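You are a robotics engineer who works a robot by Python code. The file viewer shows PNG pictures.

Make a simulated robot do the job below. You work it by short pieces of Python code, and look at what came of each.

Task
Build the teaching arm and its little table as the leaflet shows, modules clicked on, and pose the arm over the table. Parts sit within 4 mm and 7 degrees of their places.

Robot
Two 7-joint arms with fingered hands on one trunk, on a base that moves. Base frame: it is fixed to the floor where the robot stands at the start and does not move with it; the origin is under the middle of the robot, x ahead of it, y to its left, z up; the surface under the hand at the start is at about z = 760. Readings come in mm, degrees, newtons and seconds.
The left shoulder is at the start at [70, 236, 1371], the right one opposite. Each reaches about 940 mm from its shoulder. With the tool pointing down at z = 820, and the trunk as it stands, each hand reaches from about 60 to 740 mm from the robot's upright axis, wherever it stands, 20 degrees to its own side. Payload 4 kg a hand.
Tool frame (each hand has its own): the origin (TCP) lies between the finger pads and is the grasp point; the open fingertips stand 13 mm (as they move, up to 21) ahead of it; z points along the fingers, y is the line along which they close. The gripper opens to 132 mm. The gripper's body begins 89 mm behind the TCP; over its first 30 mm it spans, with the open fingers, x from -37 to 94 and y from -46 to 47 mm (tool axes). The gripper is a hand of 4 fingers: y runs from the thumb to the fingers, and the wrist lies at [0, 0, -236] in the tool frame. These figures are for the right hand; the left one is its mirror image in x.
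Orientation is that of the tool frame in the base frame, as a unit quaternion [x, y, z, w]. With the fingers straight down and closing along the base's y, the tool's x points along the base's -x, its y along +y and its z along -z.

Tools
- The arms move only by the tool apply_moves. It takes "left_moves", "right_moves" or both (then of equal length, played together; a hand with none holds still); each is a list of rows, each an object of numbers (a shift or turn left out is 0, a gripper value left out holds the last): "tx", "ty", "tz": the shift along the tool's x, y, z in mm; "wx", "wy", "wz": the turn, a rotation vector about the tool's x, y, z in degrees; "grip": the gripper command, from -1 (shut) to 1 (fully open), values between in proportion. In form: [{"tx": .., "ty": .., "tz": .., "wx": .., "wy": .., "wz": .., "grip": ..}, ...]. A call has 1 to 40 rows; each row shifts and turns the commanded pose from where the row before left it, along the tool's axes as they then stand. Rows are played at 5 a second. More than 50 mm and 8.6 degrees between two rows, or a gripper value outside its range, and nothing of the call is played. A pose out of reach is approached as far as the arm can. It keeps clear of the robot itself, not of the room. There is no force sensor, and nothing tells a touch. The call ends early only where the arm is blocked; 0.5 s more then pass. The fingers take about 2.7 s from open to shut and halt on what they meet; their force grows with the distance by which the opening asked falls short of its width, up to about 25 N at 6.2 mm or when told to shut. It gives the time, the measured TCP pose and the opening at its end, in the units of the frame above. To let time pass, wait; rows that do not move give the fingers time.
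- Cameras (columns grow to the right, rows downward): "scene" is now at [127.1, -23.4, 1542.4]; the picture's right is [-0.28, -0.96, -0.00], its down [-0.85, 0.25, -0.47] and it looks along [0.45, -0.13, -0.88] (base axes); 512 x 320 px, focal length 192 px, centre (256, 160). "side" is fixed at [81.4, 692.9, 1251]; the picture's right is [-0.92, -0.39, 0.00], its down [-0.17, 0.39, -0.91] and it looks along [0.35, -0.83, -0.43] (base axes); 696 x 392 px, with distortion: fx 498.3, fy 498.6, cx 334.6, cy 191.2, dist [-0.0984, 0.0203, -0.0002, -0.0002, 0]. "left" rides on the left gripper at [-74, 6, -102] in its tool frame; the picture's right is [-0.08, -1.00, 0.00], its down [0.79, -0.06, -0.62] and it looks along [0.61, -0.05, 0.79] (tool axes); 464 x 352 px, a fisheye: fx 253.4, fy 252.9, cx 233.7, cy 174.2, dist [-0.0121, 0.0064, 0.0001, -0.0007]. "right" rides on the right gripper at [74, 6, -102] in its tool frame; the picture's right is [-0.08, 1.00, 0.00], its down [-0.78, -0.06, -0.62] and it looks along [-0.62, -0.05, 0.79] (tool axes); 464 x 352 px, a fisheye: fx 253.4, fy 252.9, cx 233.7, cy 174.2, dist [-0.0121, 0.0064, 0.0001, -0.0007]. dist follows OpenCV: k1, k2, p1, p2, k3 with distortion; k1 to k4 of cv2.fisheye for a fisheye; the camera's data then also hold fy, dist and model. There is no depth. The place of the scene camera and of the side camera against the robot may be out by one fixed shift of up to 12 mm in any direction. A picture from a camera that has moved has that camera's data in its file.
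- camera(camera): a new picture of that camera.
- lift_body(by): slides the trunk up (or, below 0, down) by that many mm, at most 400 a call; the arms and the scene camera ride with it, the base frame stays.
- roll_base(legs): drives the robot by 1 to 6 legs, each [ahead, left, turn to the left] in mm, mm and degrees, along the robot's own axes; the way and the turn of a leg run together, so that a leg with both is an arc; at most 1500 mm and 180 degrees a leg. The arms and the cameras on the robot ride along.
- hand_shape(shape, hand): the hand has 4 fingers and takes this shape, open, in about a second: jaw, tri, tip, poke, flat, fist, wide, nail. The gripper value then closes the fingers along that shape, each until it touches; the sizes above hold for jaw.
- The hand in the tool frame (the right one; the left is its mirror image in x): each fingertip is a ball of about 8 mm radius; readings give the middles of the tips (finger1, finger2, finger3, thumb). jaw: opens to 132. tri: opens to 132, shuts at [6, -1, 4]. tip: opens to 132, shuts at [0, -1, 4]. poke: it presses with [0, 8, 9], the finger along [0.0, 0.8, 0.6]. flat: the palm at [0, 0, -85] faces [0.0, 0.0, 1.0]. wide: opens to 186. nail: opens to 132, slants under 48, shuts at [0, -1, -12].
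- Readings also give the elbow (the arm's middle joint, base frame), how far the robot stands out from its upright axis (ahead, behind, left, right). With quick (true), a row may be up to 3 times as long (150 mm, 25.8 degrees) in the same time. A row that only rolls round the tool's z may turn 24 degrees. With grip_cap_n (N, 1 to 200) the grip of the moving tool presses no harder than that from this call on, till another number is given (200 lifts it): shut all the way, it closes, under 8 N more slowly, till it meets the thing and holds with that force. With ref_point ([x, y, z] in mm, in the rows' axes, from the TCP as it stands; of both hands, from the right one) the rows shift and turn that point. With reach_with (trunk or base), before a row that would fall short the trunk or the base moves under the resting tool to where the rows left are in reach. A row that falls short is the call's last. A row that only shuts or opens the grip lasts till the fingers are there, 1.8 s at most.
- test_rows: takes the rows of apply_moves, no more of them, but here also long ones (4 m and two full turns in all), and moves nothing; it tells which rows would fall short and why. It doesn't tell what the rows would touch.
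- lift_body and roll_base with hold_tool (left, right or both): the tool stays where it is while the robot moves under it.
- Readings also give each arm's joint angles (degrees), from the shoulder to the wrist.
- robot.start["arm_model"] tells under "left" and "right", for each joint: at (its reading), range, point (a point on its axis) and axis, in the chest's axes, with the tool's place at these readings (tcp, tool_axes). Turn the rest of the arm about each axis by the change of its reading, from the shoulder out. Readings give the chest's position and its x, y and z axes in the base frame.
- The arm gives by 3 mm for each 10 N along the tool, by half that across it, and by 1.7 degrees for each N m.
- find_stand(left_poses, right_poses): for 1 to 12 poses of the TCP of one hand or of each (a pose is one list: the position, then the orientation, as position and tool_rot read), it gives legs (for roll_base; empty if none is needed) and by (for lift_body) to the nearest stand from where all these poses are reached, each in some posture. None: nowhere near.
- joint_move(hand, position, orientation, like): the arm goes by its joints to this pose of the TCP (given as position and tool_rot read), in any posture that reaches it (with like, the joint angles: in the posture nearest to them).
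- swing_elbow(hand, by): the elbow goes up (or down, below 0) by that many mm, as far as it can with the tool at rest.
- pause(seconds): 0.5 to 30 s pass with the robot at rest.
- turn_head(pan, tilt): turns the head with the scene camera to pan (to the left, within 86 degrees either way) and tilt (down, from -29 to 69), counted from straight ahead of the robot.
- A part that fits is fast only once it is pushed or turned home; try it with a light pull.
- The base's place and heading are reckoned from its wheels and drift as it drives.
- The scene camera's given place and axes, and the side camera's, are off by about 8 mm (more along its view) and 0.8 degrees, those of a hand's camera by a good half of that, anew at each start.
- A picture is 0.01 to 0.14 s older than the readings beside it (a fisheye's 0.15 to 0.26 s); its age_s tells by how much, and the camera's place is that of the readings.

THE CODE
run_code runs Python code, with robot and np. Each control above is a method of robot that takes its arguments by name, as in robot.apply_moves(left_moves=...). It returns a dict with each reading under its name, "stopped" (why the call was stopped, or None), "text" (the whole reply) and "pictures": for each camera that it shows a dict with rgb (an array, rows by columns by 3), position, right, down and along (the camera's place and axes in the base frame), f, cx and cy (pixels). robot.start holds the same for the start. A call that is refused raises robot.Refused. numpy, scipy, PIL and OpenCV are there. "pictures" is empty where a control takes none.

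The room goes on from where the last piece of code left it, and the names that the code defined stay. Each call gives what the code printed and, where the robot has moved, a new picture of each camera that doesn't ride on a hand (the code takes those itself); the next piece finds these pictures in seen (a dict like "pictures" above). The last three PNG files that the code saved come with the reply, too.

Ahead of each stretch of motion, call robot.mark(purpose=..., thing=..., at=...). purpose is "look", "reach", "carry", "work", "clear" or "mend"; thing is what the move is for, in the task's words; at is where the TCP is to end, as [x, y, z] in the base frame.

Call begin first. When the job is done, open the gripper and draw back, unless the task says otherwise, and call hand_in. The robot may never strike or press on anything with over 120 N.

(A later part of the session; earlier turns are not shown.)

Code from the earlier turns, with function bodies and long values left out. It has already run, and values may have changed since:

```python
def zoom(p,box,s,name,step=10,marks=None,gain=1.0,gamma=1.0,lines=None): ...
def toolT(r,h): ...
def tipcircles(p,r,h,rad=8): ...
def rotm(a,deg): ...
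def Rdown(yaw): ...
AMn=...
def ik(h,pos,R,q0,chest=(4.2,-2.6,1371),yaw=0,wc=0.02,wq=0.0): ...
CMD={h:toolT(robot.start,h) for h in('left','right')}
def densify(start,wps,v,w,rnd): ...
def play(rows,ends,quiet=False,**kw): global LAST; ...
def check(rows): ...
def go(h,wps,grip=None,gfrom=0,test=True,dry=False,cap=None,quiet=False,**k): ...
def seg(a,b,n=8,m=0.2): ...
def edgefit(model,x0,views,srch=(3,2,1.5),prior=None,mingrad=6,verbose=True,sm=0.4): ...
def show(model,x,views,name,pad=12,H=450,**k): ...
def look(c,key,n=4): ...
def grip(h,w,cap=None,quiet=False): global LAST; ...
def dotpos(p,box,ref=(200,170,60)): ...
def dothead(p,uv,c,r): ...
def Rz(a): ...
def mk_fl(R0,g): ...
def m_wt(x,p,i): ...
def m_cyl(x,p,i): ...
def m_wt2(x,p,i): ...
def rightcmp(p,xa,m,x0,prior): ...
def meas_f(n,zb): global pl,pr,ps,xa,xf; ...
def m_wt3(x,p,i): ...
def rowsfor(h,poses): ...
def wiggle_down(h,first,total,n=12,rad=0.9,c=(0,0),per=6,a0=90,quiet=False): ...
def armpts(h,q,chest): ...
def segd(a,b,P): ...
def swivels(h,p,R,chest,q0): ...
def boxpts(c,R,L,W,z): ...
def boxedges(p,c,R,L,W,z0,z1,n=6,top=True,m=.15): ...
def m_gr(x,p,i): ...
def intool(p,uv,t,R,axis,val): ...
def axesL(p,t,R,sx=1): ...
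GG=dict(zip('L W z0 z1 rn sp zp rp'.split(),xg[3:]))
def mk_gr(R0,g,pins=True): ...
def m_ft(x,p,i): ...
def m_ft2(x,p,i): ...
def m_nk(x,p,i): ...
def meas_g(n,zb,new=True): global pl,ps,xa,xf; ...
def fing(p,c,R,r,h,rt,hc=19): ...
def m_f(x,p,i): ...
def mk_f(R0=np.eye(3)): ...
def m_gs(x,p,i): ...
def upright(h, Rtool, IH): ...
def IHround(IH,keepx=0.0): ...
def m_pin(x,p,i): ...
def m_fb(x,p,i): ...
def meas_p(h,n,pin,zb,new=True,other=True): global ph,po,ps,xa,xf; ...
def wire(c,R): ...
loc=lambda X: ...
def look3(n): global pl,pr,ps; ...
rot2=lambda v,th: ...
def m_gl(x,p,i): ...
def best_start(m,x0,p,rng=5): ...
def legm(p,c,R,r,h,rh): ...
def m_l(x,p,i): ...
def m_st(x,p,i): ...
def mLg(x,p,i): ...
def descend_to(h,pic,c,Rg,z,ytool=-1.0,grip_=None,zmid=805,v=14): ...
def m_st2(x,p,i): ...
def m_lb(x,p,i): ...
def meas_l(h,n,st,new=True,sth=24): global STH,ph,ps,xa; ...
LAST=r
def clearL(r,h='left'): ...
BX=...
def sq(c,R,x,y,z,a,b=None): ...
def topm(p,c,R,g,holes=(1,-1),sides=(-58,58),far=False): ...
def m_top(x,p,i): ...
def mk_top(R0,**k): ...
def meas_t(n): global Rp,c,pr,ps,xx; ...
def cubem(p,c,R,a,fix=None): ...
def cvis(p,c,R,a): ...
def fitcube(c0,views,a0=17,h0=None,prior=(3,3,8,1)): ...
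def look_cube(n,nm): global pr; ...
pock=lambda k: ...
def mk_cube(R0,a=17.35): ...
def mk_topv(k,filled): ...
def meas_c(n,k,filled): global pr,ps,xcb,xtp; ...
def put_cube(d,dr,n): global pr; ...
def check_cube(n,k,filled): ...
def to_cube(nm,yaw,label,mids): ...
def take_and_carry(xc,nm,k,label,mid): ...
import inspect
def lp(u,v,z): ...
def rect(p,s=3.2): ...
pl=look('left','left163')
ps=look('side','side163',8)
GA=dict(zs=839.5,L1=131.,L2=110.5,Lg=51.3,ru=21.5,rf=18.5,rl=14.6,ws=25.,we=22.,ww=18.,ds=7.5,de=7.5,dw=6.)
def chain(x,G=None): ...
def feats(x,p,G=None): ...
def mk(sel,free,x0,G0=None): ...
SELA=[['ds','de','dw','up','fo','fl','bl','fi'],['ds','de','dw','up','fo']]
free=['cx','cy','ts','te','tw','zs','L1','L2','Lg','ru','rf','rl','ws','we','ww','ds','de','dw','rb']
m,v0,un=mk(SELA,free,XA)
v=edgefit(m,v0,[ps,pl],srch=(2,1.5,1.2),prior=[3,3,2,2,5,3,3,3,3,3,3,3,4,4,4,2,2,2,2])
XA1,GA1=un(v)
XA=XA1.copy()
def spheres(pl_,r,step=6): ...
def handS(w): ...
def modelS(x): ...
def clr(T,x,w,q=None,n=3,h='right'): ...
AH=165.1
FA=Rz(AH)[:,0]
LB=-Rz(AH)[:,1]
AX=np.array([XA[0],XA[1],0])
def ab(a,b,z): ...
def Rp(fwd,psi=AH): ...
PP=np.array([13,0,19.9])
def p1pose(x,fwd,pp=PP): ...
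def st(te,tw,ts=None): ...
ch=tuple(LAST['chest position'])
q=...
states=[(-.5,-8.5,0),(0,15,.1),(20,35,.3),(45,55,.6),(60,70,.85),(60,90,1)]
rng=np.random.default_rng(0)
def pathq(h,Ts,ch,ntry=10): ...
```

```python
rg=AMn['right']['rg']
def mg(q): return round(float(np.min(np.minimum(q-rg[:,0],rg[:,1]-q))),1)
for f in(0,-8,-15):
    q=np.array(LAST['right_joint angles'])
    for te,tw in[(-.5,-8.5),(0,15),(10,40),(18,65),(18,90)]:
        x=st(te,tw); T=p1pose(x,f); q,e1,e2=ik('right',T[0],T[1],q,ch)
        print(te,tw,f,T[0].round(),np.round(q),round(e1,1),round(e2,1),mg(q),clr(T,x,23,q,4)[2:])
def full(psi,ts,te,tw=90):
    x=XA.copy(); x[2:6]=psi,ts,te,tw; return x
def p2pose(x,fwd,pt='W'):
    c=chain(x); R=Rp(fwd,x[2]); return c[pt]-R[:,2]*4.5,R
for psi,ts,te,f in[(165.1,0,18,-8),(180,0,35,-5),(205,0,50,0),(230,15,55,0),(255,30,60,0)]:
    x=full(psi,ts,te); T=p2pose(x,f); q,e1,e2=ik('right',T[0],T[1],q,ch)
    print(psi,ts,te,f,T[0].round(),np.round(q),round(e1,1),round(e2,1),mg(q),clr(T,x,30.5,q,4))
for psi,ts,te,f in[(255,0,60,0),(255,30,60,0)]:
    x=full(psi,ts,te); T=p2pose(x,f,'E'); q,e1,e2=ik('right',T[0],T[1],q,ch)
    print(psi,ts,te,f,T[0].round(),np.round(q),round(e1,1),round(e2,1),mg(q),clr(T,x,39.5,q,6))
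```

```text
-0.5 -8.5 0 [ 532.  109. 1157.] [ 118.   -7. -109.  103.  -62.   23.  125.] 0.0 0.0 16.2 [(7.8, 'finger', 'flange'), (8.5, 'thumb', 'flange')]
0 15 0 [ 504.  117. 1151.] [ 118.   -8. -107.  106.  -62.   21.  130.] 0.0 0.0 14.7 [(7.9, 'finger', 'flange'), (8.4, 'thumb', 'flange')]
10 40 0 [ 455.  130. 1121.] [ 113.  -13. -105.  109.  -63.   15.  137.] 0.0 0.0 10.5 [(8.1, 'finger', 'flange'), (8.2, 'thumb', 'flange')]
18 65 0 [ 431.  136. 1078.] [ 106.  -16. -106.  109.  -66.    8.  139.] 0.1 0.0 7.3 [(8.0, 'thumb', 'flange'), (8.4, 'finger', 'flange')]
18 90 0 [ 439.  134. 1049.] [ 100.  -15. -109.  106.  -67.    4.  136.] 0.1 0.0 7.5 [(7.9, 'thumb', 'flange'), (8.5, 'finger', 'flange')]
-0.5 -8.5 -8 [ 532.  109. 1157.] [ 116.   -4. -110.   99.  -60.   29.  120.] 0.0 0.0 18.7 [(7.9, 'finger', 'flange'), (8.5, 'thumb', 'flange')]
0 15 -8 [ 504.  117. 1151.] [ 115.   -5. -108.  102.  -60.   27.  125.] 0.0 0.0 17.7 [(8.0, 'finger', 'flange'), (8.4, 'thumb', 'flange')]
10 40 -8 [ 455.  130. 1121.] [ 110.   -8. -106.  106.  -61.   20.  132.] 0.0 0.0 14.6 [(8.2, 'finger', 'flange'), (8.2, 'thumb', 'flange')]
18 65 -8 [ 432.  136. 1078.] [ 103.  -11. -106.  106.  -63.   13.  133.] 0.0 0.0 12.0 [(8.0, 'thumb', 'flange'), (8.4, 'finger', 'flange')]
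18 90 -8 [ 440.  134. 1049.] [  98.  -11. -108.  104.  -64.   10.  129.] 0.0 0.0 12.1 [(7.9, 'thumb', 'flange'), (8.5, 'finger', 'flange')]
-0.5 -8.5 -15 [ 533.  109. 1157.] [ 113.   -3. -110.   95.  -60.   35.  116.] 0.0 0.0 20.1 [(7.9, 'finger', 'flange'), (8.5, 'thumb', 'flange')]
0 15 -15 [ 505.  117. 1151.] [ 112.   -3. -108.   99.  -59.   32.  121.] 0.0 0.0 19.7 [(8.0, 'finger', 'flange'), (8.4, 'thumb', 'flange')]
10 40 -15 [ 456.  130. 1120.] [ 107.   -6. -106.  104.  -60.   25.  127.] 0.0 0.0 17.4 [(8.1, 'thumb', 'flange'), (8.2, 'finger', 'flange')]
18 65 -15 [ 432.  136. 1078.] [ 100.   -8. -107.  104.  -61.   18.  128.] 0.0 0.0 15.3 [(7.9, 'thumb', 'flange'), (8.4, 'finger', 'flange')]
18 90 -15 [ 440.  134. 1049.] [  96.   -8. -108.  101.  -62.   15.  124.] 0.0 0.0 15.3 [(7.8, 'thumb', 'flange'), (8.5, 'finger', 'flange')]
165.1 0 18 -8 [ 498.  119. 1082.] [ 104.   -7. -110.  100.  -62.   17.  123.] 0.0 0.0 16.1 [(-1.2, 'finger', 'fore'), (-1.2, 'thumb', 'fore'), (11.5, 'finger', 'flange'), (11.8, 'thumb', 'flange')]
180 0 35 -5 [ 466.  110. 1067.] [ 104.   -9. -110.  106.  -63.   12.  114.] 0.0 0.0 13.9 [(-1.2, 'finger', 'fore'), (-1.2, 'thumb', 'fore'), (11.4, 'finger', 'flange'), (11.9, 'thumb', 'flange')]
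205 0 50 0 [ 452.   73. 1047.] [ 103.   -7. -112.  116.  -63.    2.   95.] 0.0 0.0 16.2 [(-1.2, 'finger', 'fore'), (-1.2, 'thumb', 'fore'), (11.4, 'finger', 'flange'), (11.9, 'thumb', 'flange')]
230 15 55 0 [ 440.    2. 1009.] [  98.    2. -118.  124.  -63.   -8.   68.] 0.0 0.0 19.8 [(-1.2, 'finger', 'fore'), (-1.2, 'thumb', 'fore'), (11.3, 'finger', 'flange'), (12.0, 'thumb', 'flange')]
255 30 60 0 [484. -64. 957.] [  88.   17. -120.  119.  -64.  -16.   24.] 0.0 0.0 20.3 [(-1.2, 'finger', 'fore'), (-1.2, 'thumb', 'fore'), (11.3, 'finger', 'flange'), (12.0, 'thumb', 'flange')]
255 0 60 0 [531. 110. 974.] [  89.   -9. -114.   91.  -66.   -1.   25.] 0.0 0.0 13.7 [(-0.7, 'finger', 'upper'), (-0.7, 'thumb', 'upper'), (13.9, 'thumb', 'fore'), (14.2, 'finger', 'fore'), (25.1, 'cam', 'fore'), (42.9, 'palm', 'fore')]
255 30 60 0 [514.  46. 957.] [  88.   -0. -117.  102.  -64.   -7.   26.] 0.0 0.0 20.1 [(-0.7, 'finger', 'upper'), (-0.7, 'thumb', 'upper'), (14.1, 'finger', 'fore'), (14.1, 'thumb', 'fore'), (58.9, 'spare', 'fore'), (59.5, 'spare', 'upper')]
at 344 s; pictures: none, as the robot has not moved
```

```python
PP=np.array([16,0,19.9])
def pathclr(h,wps,x,w,n=25,**k):
    at,L=densify(CMD[h],wps,40,8,k.get('rnd',40)); q=np.array(LAST[h+'_joint angles']); out=[]
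    for s in np.linspace(0,1,n):
        T=at(s); q,e1,e2=ik(h,T[0],T[1],q,tuple(LAST['chest position'])); out.append((round(s,2),T[0].round(),clr(T,x,w,q,2,h)))
    return out
T1=p1pose(XA,-10,PP); SAG=np.array([1.5,-1.5,1.5])
wps=[(CMD['right'][0]+[0,0,70],CMD['right'][1]),(ab(85,-130,1060),Rp(-4)),(ab(75,-10,1165),Rp(-10)),(T1[0]+FA*35+[0,0,4],T1[1]),(T1[0]-SAG*.5,T1[1])]
for o in pathclr('right',wps,XA,46): print(o)
go('right',wps,grip=46,gfrom=.2,dry=True)
```

```text
(np.float64(0.0), array([440., -48., 816.]), [(29.5, 'spare', 'base'), (58.4, 'spare', 'upper')])
(np.float64(0.04), array([440., -48., 836.]), [(39.1, 'spare', 'base'), (50.1, 'spare', 'upper')])
(np.float64(0.08), array([440., -48., 856.]), [(45.6, 'spare', 'base'), (46.0, 'spare', 'upper')])
(np.float64(0.12), array([439., -47., 876.]), [(45.0, 'spare', 'upper'), (53.5, 'spare', 'base')])
(np.float64(0.17), array([438., -44., 895.]), [(43.3, 'spare', 'upper'), (63.8, 'spare', 'base')])
(np.float64(0.21), array([436., -39., 914.]), [(41.0, 'spare', 'upper'), (74.4, 'spare', 'fore')])
(np.float64(0.25), array([433., -33., 933.]), [(38.5, 'spare', 'upper'), (61.3, 'spare', 'fore')])
(np.float64(0.29), array([431., -28., 952.]), [(36.7, 'spare', 'upper'), (49.5, 'spare', 'fore')])
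(np.float64(0.33), array([428., -22., 971.]), [(36.7, 'spare', 'upper'), (40.9, 'spare', 'fore')])
(np.float64(0.38), array([425., -16., 990.]), [(37.2, 'spare', 'fore'), (41.0, 'spare', 'upper')])
(np.float64(0.42), array([ 423.,  -10., 1009.]), [(37.1, 'spare', 'fore'), (50.0, 'spare', 'upper')])
(np.float64(0.46), array([ 420.,   -4., 1027.]), [(37.5, 'spare', 'fore'), (62.3, 'spare', 'upper')])
(np.float64(0.5), array([ 419.,    4., 1046.]), [(36.7, 'spare', 'fore'), (58.8, 'spare', 'flange')])
(np.float64(0.54), array([ 420.,   14., 1063.]), [(34.7, 'spare', 'fore'), (49.4, 'spare', 'flange')])
(np.float64(0.58), array([ 423.,   26., 1078.]), [(34.3, 'spare', 'fore'), (41.9, 'spare', 'flange')])
(np.float64(0.62), array([ 427.,   40., 1091.]), [(35.2, 'spare', 'fore'), (37.5, 'spare', 'block')])
(np.float64(0.67), array([ 433.,   54., 1104.]), [(29.4, 'spare', 'block'), (34.7, 'spare', 'black')])
(np.float64(0.71), array([ 438.,   68., 1118.]), [(28.2, 'spare', 'block'), (30.3, 'spare', 'black')])
(np.float64(0.75), array([ 443.,   82., 1131.]), [(30.8, 'spare', 'black'), (34.2, 'spare', 'block')])
(np.float64(0.79), array([ 448.,   96., 1144.]), [(35.9, 'spare', 'black'), (41.9, 'palm', 'black')])
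(np.float64(0.83), array([ 456.,  110., 1156.]), [(44.9, 'spare', 'black'), (49.3, 'palm', 'black')])
(np.float64(0.88), array([ 471.,  119., 1164.]), [(45.7, 'finger', 'block'), (50.1, 'finger', 'black')])
(np.float64(0.92), array([ 490.,  119., 1162.]), [(31.2, 'finger', 'block'), (33.4, 'thumb', 'block')])
(np.float64(0.96), array([ 510.,  116., 1160.]), [(18.4, 'thumb', 'block'), (18.8, 'finger', 'block')])
(np.float64(1.0), array([ 529.,  111., 1157.]), [(11.4, 'thumb', 'block'), (12.5, 'finger', 'block')])
13 every row is in reach
at 344 s; pictures: scene, side
```

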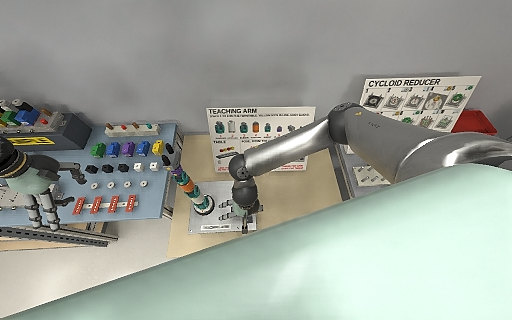

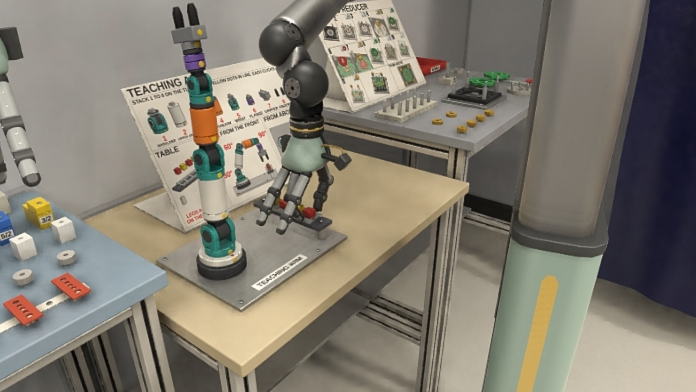

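```python
robot.mark(purpose='reach',thing='gripper module of the teaching arm, to bend the wrist',at=[float(v) for v in T1[0].round()])
r=go('right',wps[:-1],grip=46,gfrom=.2,v=34)
pr=look('right','right164'); ps=look('side','side164',8); pl=look('left','left164')
m,v0,un=mk([['bl','fi','fl'],['bl','fi','fl','dw']],['cx'],XA)
print(r['right_fingertips'])
show(m,v0,[pr,ps],'a.png',H=700,pad=40)
```

```text
right pos [ 495.8  115.5 1164.7] err [-0.05 -3.5   2.78] [ 0.53 -0.12 -0.02] w 45.8 q [ 110.   -3. -100.  103.  -69.   25.  123.]
t 347.4 chest [144.4, 3.3, 1421.3] stopped None
[[23.3, 102.1, -11.7], [-0.8, 30.9, 5.1], [-23.1, 101.8, -12.7], [-0.2, -33.0, 4.2]]
at 347 s; pictures: scene, side, a.png
```

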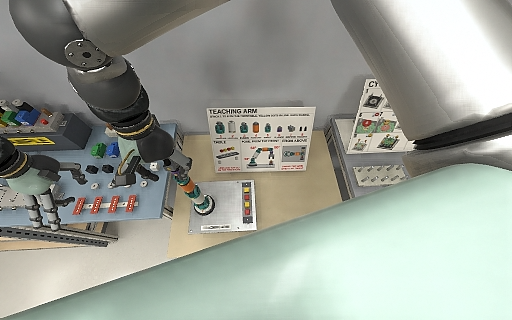

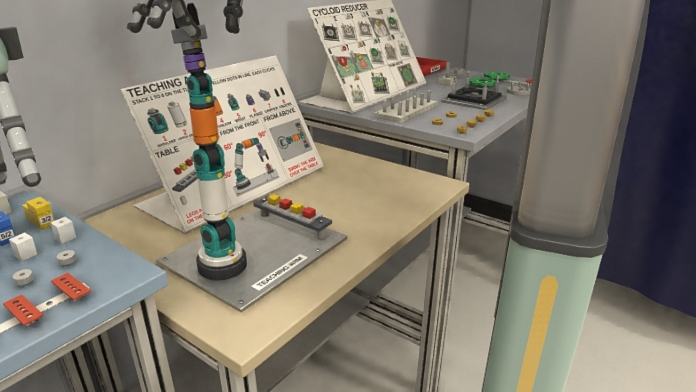

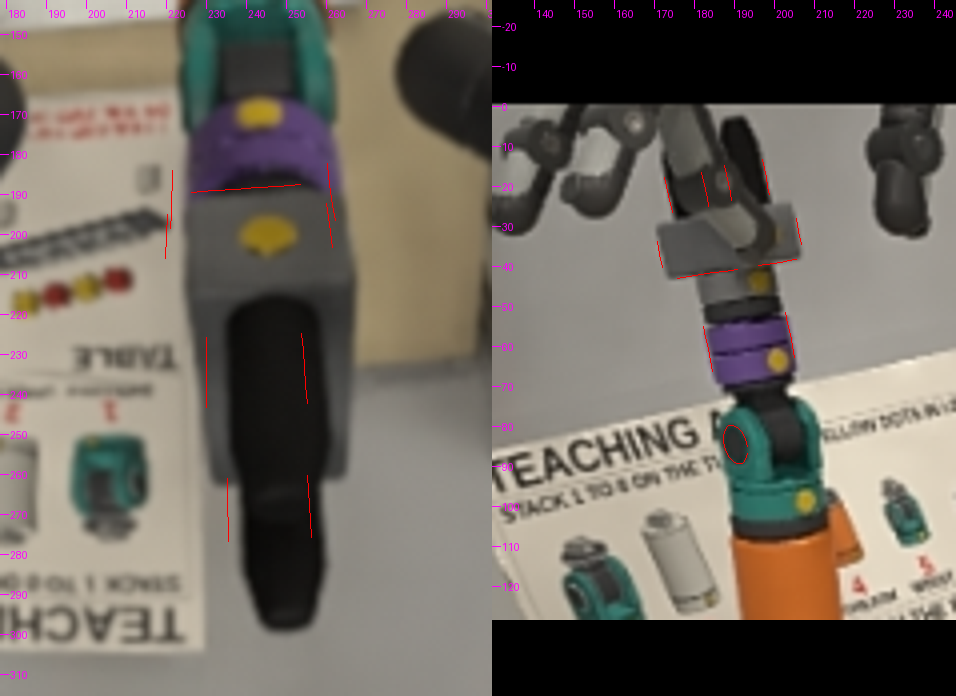

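```python
def m_blk(v,p,i,x=None):
    x=XA if x is None else x
    c=chain(x); d=FA*v[0]+LB*v[1]+[0,0,v[2]]; G=c['G']+d; R=c['R5']
    T=boxpts(G,R,GG['L'],GG['W'],GG['z1']); B=boxpts(G,R,GG['L'],GG['W'],GG['z0'])
    return [seg(T[1],T[2],10,.1),seg(T[3],T[0],10,.1),seg(B[0],T[0],5,.15),seg(B[1],T[1],5,.15),seg(B[0],B[1],6,.1),seg(T[0],T[0]*.8+T[1]*.2,2,.3),seg(T[1],T[1]*.8+T[0]*.2,2,.3),seg(T[2],T[2]*.8+T[3]*.2,2,.3),seg(T[3],T[3]*.8+T[2]*.2,2,.3)]
v=edgefit(m_blk,[0,2.5,0],[pr],prior=[3,5,3],mingrad=3)
show(m_blk,v,[pr],'a.png',H=700,pad=25,gain=1.6)
tips=np.array(r['right_fingertips']); t,R=toolT(r,'right'); print([ (t+R@tips[i]).round(1) for i in (1,3)])
zoom(ps,(120,0,250,60),8,'b.png',lines=tipcircles(ps,r,'right'),gain=1.4)
```

```text
[-0.55  2.52  0.55] med res px 0.22 n 41
[array([ 503.7,  145.4, 1159.8]), array([ 486.8,   83.8, 1160.2])]
at 347 s; pictures: a.png, b.png
```

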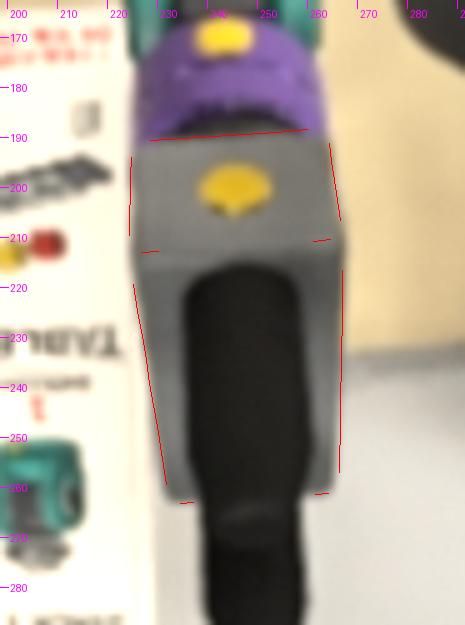

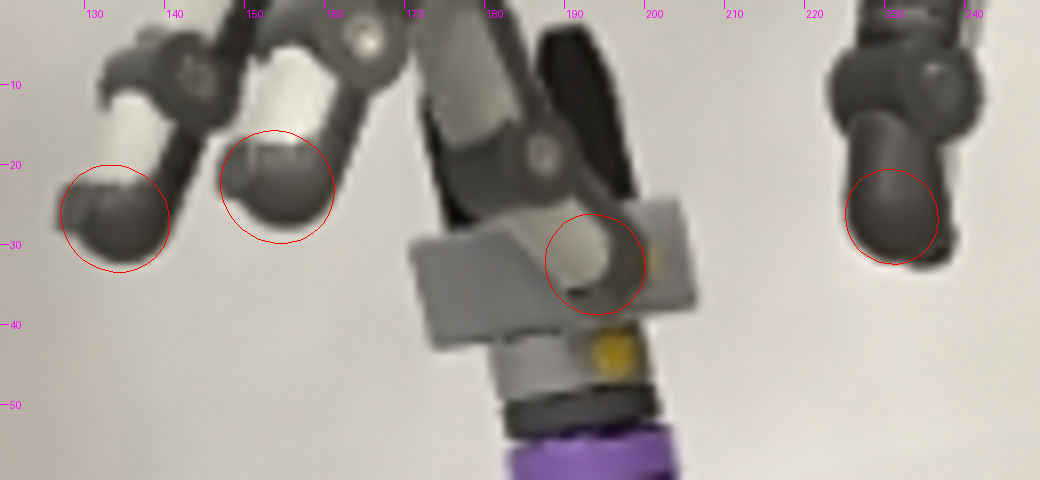

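```python
OFF=FA*-0.5+LB*2.8+[0,0,0.5]; ERR=np.array([0,-3.3,2.7])
r=go('right',[(T1[0]+OFF-ERR,T1[1])],v=18)
t,R=toolT(r,'right'); d=t-(T1[0]+OFF); print('off target a,b,z',d@FA,d@LB,d[2])
pr=look('right','right165'); ps=look('side','side165',8)
v=edgefit(m_blk,[-.5,2.5,.5],[pr],prior=[3,5,3],mingrad=3)
c=chain(XA); tips=np.array(r['right_fingertips'])
for i in(1,3): print('tip in block frame',c['R5'].T@(t+R@tips[i]-(c['G']+FA*v[0]+LB*v[1]+[0,0,v[2]])))
show(m_blk,v,[pr],'a.png',H=700,pad=60,gain=1.4)
```

```text
right pos [ 530.5  113.2 1160. ] err [-0.38 -2.68  4.28] [ 0.51 -0.23 -0.03] w 45.8 q [ 110.   -2. -103.   97.  -69.   26.  117.]
t 348.4 chest [144.1, 3.4, 1421.3] stopped None
off target a,b,z 0.527550785298231 0.5007578547647893 1.5806896447763847
[0.28 1.63 0.88] med res px 0.28 n 35
tip in block frame [ 15.18 -32.62  20.81]
tip in block frame [15.69 31.29 21.11]
at 348 s; pictures: scene, side, a.png
```

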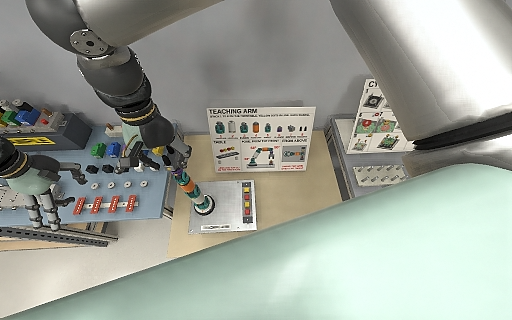

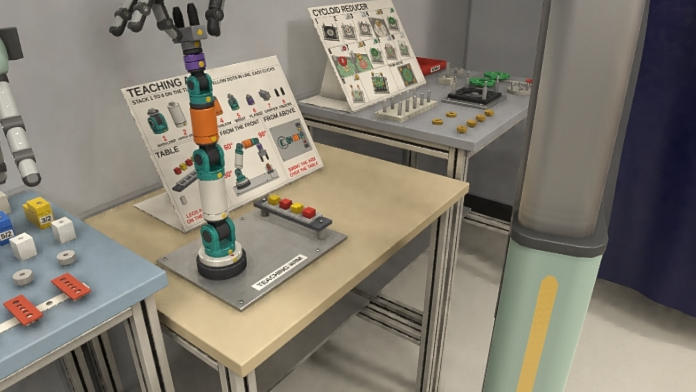

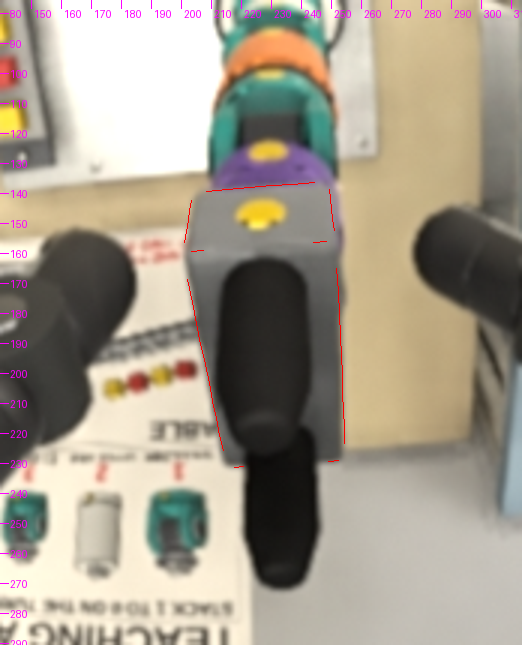

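```python
robot.mark(purpose='work',thing='bend the wrist of the teaching arm to 90 degrees',at=[440,134,1049])
r=grip('right',0,cap=11)
PP=np.array([15.4,0,21.]); C0=CMD['right']; P0=p1pose(XA,-10,PP)[0]; A0=toolT(r,'right')[0]
from scipy.interpolate import PchipInterpolator as PC
fte=PC([-8.5,12,40,65,90],[XA[4],XA[4],9,18,20]); fb=PC([-8.5,5,25,60,90],[0,1.5,1.5,0.5,0])
def p1cmd(tw,te=None):
    x=st(float(fte(tw)) if te is None else te,tw); c=chain(x)
    return (C0[0]+p1pose(x,-10,PP)[0]-P0-c['R4'][:,2]*float(fb(tw)),C0[1])
if 19<r['right_gripper_width']<26:
    r=play(*rowsfor('right',[p1cmd(a) for a in(-6,-1,5,11,17,23,28,31)]))
    pr=look('right','right166'); ps=look('side','side166',8); pl=look('left','left166')
    m,v0,un=mk([['ds','de','dw','up','fo','fl','bl'],['ds','de','dw','up','fo']],['ts','te','tw'],st(float(fte(31)),31))
    print(v0,r['right_fingertips']); show(m,v0,[ps,pl],'a.png',H=1000,pad=25)
```

```text
right pos [ 531.7  111.8 1159.3] err [ 0.82 -4.08  3.58] [ 0.51 -0.23 -0.03] w 20.7 q [ 110.   -2. -103.   98.  -69.   26.  117.]
t 350.3 chest [144.5, 3.3, 1421.3] stopped None
[[23.1, 92.5, -3.6], [-0.5, 17.0, 5.0], [-22.7, 93.2, -3.8], [0.0, -18.9, 2.8]]
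right pos [ 473.7  127.9 1134.3] err [ 0.77 -3.4   3.97] [ 0.59 -0.47 -0.15] w 19.9 q [ 107.   -6. -101.  104.  -67.   21.  127.]
t 352.3 chest [144.8, 4.6, 1419.6] stopped None
[-0.37  5.24 31.  ] [[22.9, 76.6, 2.8], [0.6, 15.0, 3.2], [-23.0, 78.1, 2.9], [0.0, -18.9, 2.8]]
at 352 s; pictures: scene, side, a.png
```

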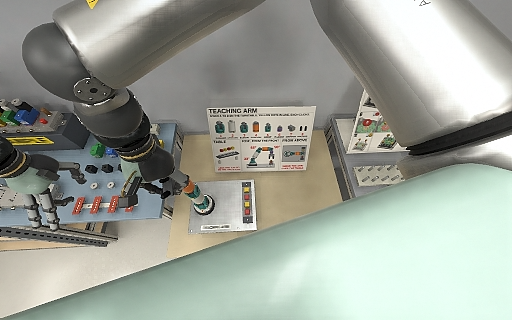

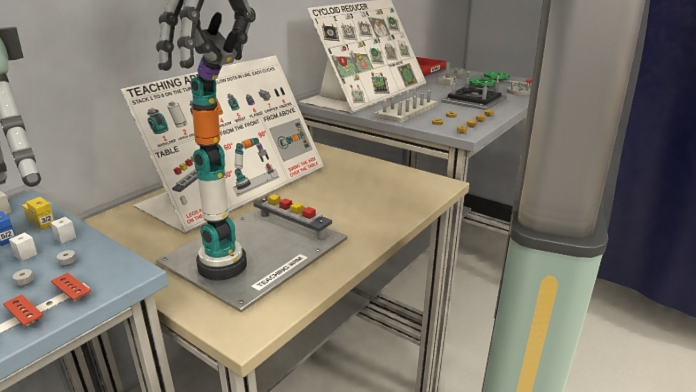

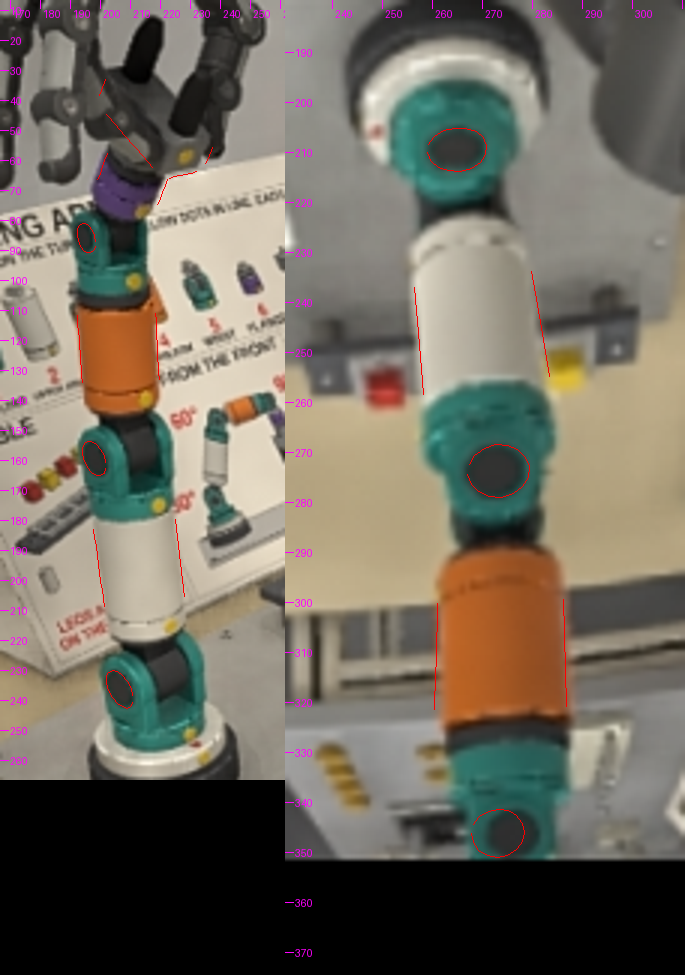

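```python
def m_blk2(x,p,which):
    c=chain(x); G=c['G']; R=c['R5']; T=boxpts(G,R,GG['L'],GG['W'],GG['z1']); B=boxpts(G,R,GG['L'],GG['W'],GG['z0'])
    D={'t12':seg(T[1],T[2],10,.1),'t30':seg(T[3],T[0],10,.1),'v0':seg(B[0],T[0],5,.15),'v1':seg(B[1],T[1],5,.15),'v2':seg(B[2],T[2],5,.15),'v3':seg(B[3],T[3],5,.15),'b01':seg(B[0],B[1],6,.1),'t23':seg(T[2],T[3],6,.1),'b23':seg(B[2],B[3],6,.1),'t01':seg(T[0],T[1],6,.1),'b30':seg(B[3],B[0],10,.1),'b12':seg(B[1],B[2],10,.1)}
    return [D[k] for k in which]
m,v0,un=mk([['ds','de','dw','up','fo','fl'],['ds','de','dw','up','fo']],['ts','te','tw'],st(4.6,31))
v=edgefit(m,v0,[ps,pl]); X1,_=un(v)
allk=['t12','t30','v0','v1','v2','v3','b01','t23','b23','t01','b30','b12']
def tipsb(x,r):
    c=chain(x); t,R=toolT(r,'right'); tips=np.array(r['right_fingertips']); return [ (c['R5'].T@(t+R@tips[i]-c['G'])).round(1) for i in(1,3)]
print(tipsb(X1,r))
show(lambda v,p,i:m_blk2(X1,p,allk)+feats(X1,p)['fl'],v,[pr,ps],'a.png',H=800,pad=30,gain=1.4)
```

```text
[ 0.11  2.36 35.26] med res px 0.20 n 175
[array([ 14.6, -17.9,  23.7]), array([14.2, 16. , 23.3])]
code20:13: RuntimeWarning: invalid value encountered in sqrt
  cs=r/D; return [seg(c0+r*(cs*d+s*np.sqrt(1-cs*cs)*b),c1+r*(cs*d+s*np.sqrt(1-cs*cs)*b),n,m) for s in side]
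Traceback (most recent call last):
  File "code224", line 11, in <module>
    show(lambda v,p,i:m_blk2(X1,p,allk)+feats(X1,p)['fl'],v,[pr,ps],'a.png',H=800,pad=30,gain=1.4)
    ~~~~^^^^^^^^^^^^^^^^^^^^^^^^^^^^^^^^^^^^^^^^^^^^^^^^^^^^^^^^^^^^^^^^^^^^^^^^^^^^^^^^^^^^^^^^^^
  File "code20", line 42, in show
    s=max(2,int(H/max(hi-lo))); ims.append(zoom(p,(lo[0],lo[1],hi[0],hi[1]),s,None,lines=L,**k))
            ~~~^^^^^^^^^^^^^^
ValueError: cannot convert float NaN to integer
at 352 s; pictures: none, as the robot has not moved
```

```python
def mm(v,p,i):
    F=feats(X1,p) if i else None
    return m_blk2(X1,p,allk) if i==0 else (m_blk2(X1,p,allk)+F['fl']+F['dw']+F['fo']+F['de']+F['fi'] if i==1 else F['dw']+F['fo']+F['de'])
show(mm,v,[pr,ps,pl],'a.png',H=900,pad=20,gain=1.4)
```

```text
at 352 s; pictures: a.png
```

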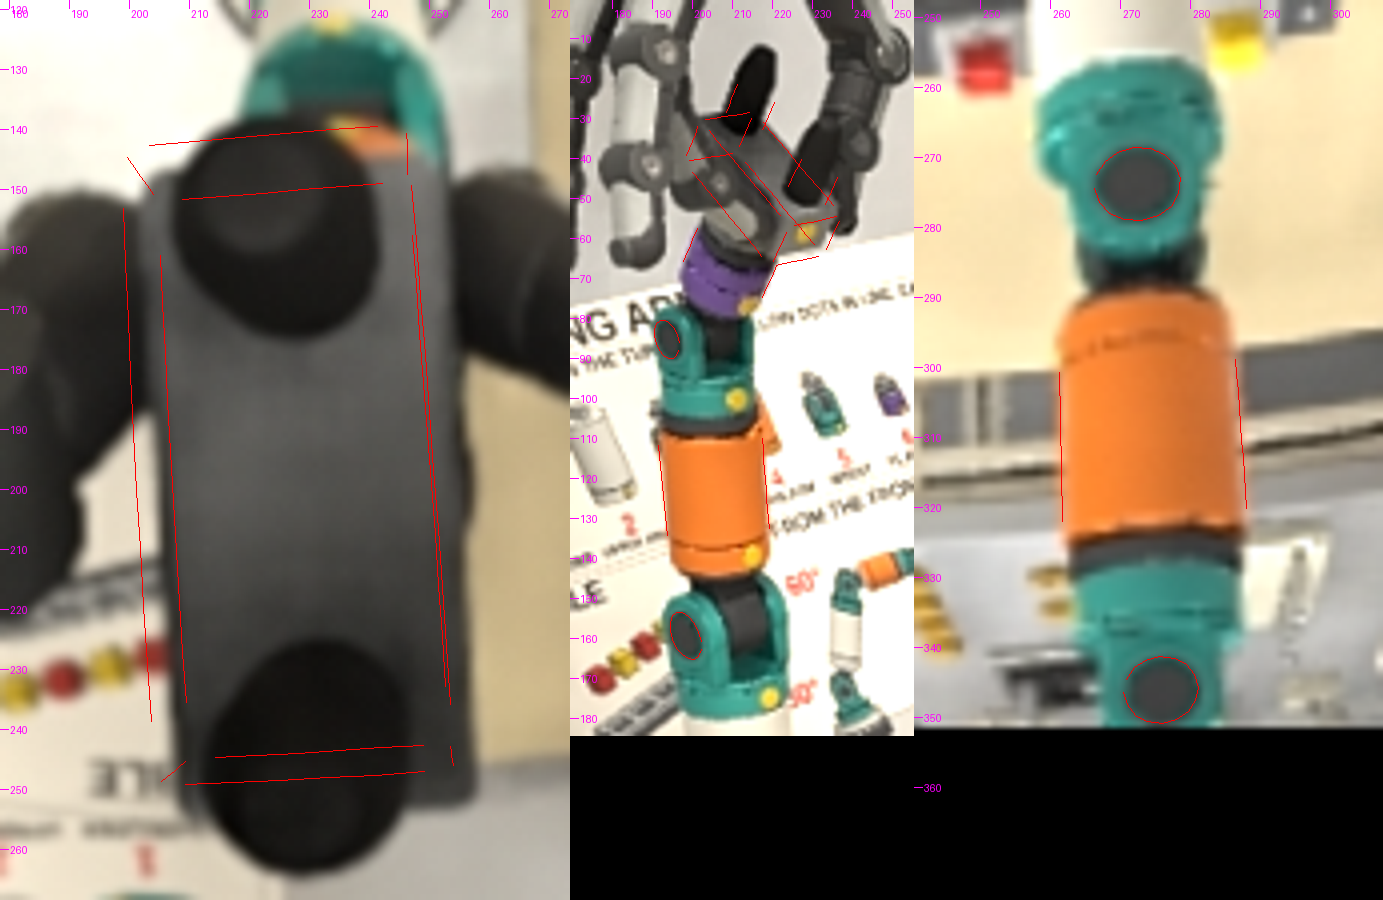

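```python
def m_blkR(v,p,i):
    x=X1.copy(); x[5]=v[0]; x[7]=v[2]; x[:2]+=(LB*v[1]+FA*v[3])[:2]
    c=chain(x); T=boxpts(c['G']+[0,0,.7],c['R5'],GG['L'],GG['W'],GG['z1'])
    return [seg(T[1]*.6+T[2]*.4,T[2],8,.1),seg(T[3],T[0]*.6+T[3]*.4,8,.1),seg(T[0],T[0]*.85+T[1]*.15,2,.3),seg(T[1],T[1]*.8+T[0]*.2,3,.3),seg(T[2],T[2]*.8+T[3]*.2,3,.3),seg(T[3],T[3]*.85+T[2]*.15,2,.3)]
v=edgefit(m_blkR,[33,1.6,0,0],[pr],prior=[5,5,3,.1],mingrad=3)
X1[5]=v[0]; print(tipsb(X1,r))
show(lambda v,p,i:m_blkR(v,p,i) if i==0 else m_blk2(X1,p,['v0','v1','v2','b01','t23','t12'])+feats(X1,p)['fl']+feats(X1,p)['fi'],v,[pr,ps],'a.png',H=800,pad=20,gain=1.4)
```

```text
[33.57  1.84 -0.58  0.  ] med res px 0.19 n 21
[array([ 16.7, -17.9,  23.3]), array([16.3, 16. , 22.8])]
at 352 s; pictures: a.png
```

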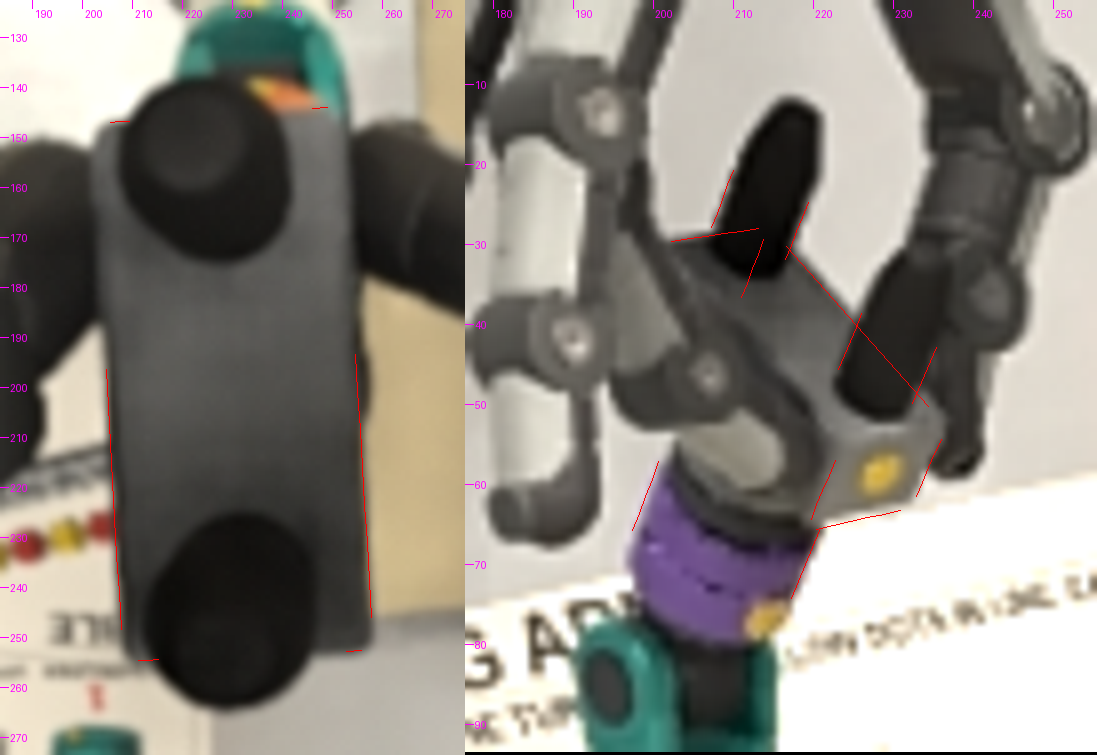

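```python
PP=np.array([16.5,0,22.4]); C0=CMD['right']; P0=p1pose(X1,-10,PP)[0]; XS=X1.copy()
fte=PC([X1[5],45,65,90],[X1[4],7.5,15,16])
def p1cmd(tw,te=None,pp=None):
    x=XS.copy(); x[4]=float(fte(tw)) if te is None else te; x[5]=tw
    return (C0[0]+p1pose(x,-10,PP if pp is None else pp)[0]-P0,C0[1])
rows,ends=rowsfor('right',[p1cmd(a) for a in(35.5,39,44,49,54,60,66,73,80,86,89)]); print(check(rows))
r=play(rows,ends)
pr=look('right','right167'); ps=look('side','side167',8); pl=look('left','left167')
x=XS.copy(); x[4:6]=16,89
m,v0,un=mk([['ds','de','dw','up','fo','fl','bl','fi'],['ds','de','dw','up','fo','fl','bl','fi']],['ts','te','tw'],x)
print(v0,r['right_fingertips']); show(m,v0,[ps,pl],'a.png',H=1000,pad=25)
```

```text
every row is in reach
right pos [ 438.7  138.1 1048.3] err [ 0.27 -2.38  4.62] [ 0.48 -0.46 -0.03] w 19.9 q [  98.  -11. -108.  104.  -62.   10.  130.]
t 354.8 chest [143.9, 4.2, 1419.6] stopped None
[ 0.11 16.   89.  ] [[22.9, 76.6, 2.8], [0.6, 15.0, 3.2], [-23.0, 78.1, 2.9], [0.0, -18.9, 2.8]]
at 355 s; pictures: scene, side, a.png
```

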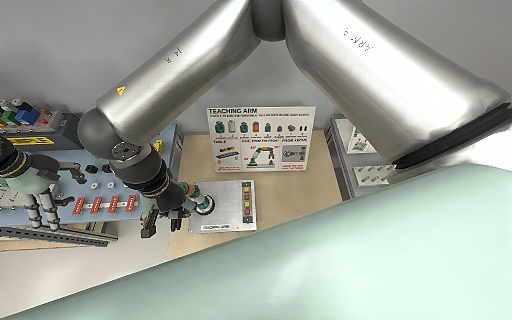

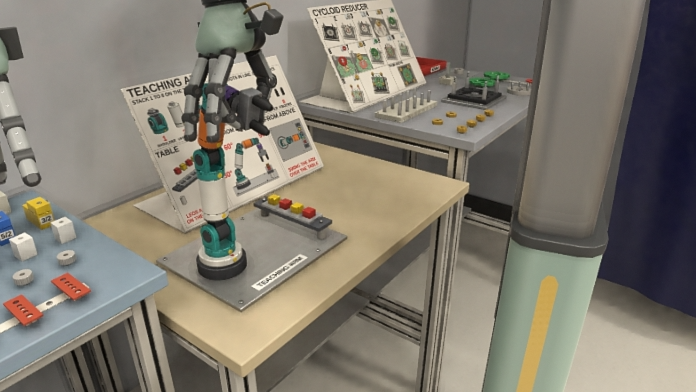

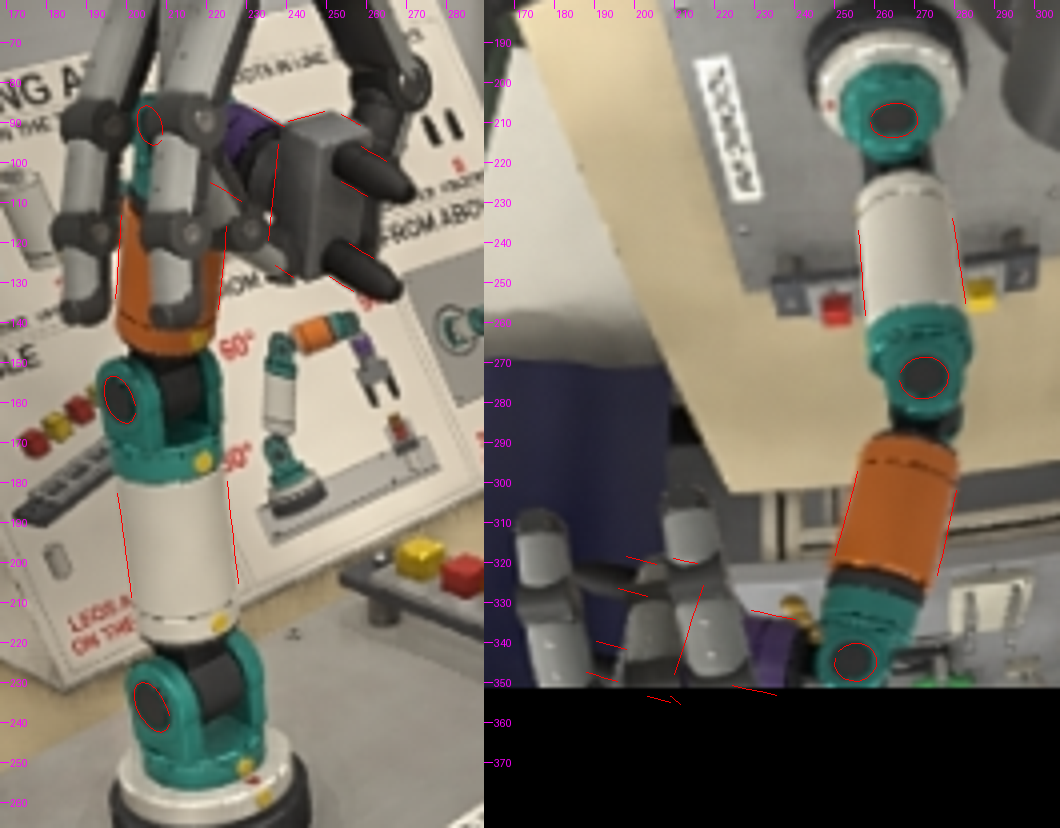

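```python
NM=['cx','cy','psi','ts','te','tw','r1','r2']
def mk2(fn,free,x0):
    idx=[NM.index(n) for n in free]
    def un(v):
        x=np.array(x0,float); x[idx]=v; return x
    return (lambda v,p,i:fn(un(v),p,i)),np.array(x0,float)[idx],un
def fn(x,p,i):
    F=feats(x,p)
    if i==0: return F['ds']+F['de']+F['up']+F['fi']+m_blk2(x,p,['b23','v2','v3','t30'])
    return F['ds']+F['de']+F['dw']+F['up']+F['fo']
m,v0,un=mk2(fn,['psi','ts','te','tw','r1','r2'],x)
v=edgefit(m,v0,[ps,pl],prior=[1,3,3,5,1,1],srch=(2,1.5,1.2)); X2=un(v); print(tipsb(X2,r))
show(lambda v,p,i:m_blk2(X2,p,allk)+feats(X2,p)['fi']+feats(X2,p)['fl'] if i else fn(X2,p,0)[4:],v,[ps,pr],'a.png',H=900,pad=20,gain=1.4)
```

```text
[165.11  -0.03  17.25  86.97  -1.03   0.17] med res px 0.21 n 173
[array([ 15.9, -17.6,  21.7]), array([16.2, 16.3, 20.5])]
at 355 s; pictures: a.png
```

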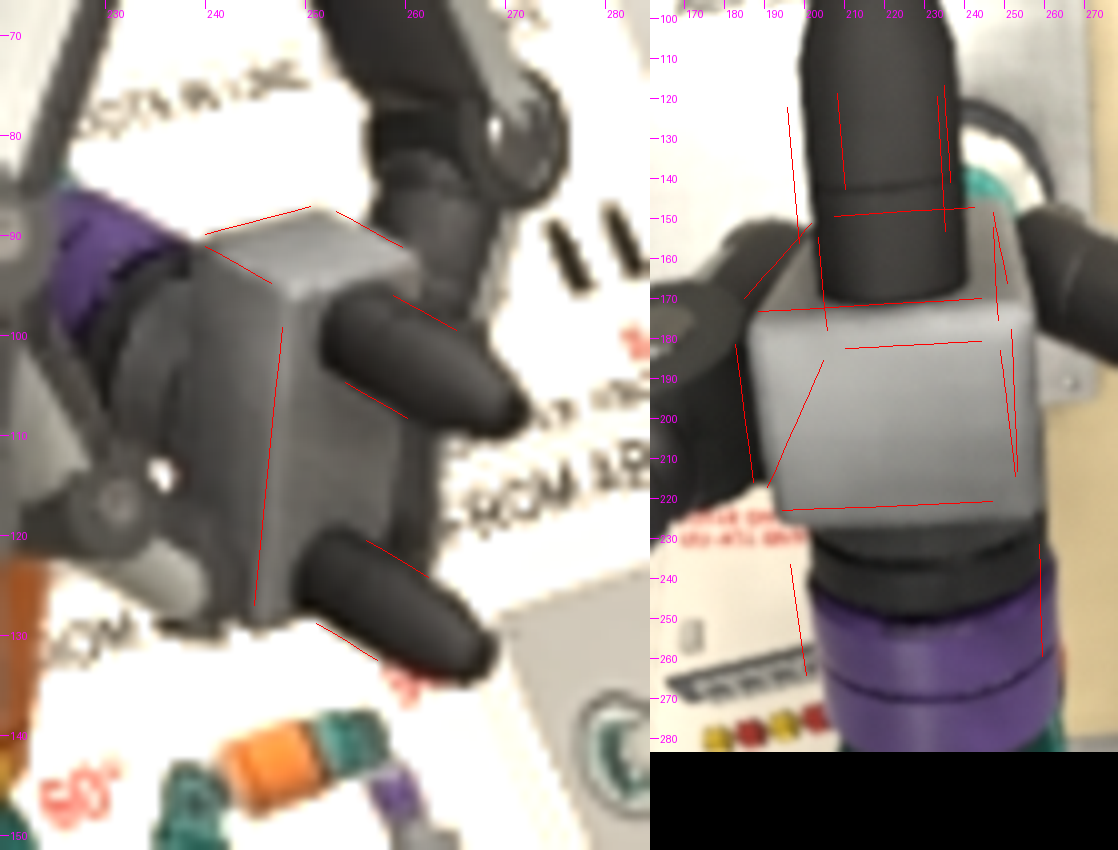

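```python
PP=np.array([16.,0,21.5]); x=X2.copy(); x[5]=90.2
d=p1pose(x,-10,PP)[0]-p1pose(X2,-10,PP)[0]; print(d)
r=play(*rowsfor('right',[(CMD['right'][0]+d,CMD['right'][1])]))
pr=look('right','right168'); ps=look('side','side168',8); pl=look('left','left168')
m,v0,un=mk2(fn,['psi','ts','te','tw','r1','r2'],x)
v=edgefit(m,v0,[ps,pl],prior=[1,3,3,5,1,1],srch=(2,1.5,1.2)); X2=un(v); print(tipsb(X2,r))
show(lambda v,p,i:m_blk2(X2,p,allk)+feats(X2,p)['fi']+feats(X2,p)['fl'] if i==1 else (fn(X2,p,0)[4:] if i==0 else fn(X2,p,1)[1:]+feats(X2,p)['fl']+feats(X2,p)['fi']),v,[ps,pr,pl],'a.png',H=700,pad=20,gain=1.4)
```

```text
[ 1.88 -0.51 -3.56]
right pos [ 441.8  138.1 1044.8] err [ 1.5  -1.87  4.69] [ 0.47 -0.46 -0.14] w 19.9 q [  98.  -11. -109.  103.  -62.   10.  129.]
t 355.4 chest [143.8, 4.3, 1419.7] stopped None
[165.17  -0.22  17.59  89.93  -1.11   0.25] med res px 0.20 n 171
[array([ 16.2, -18.4,  20.8]), array([16.5, 15.5, 19.6])]
at 355 s; pictures: scene, side, a.png
```

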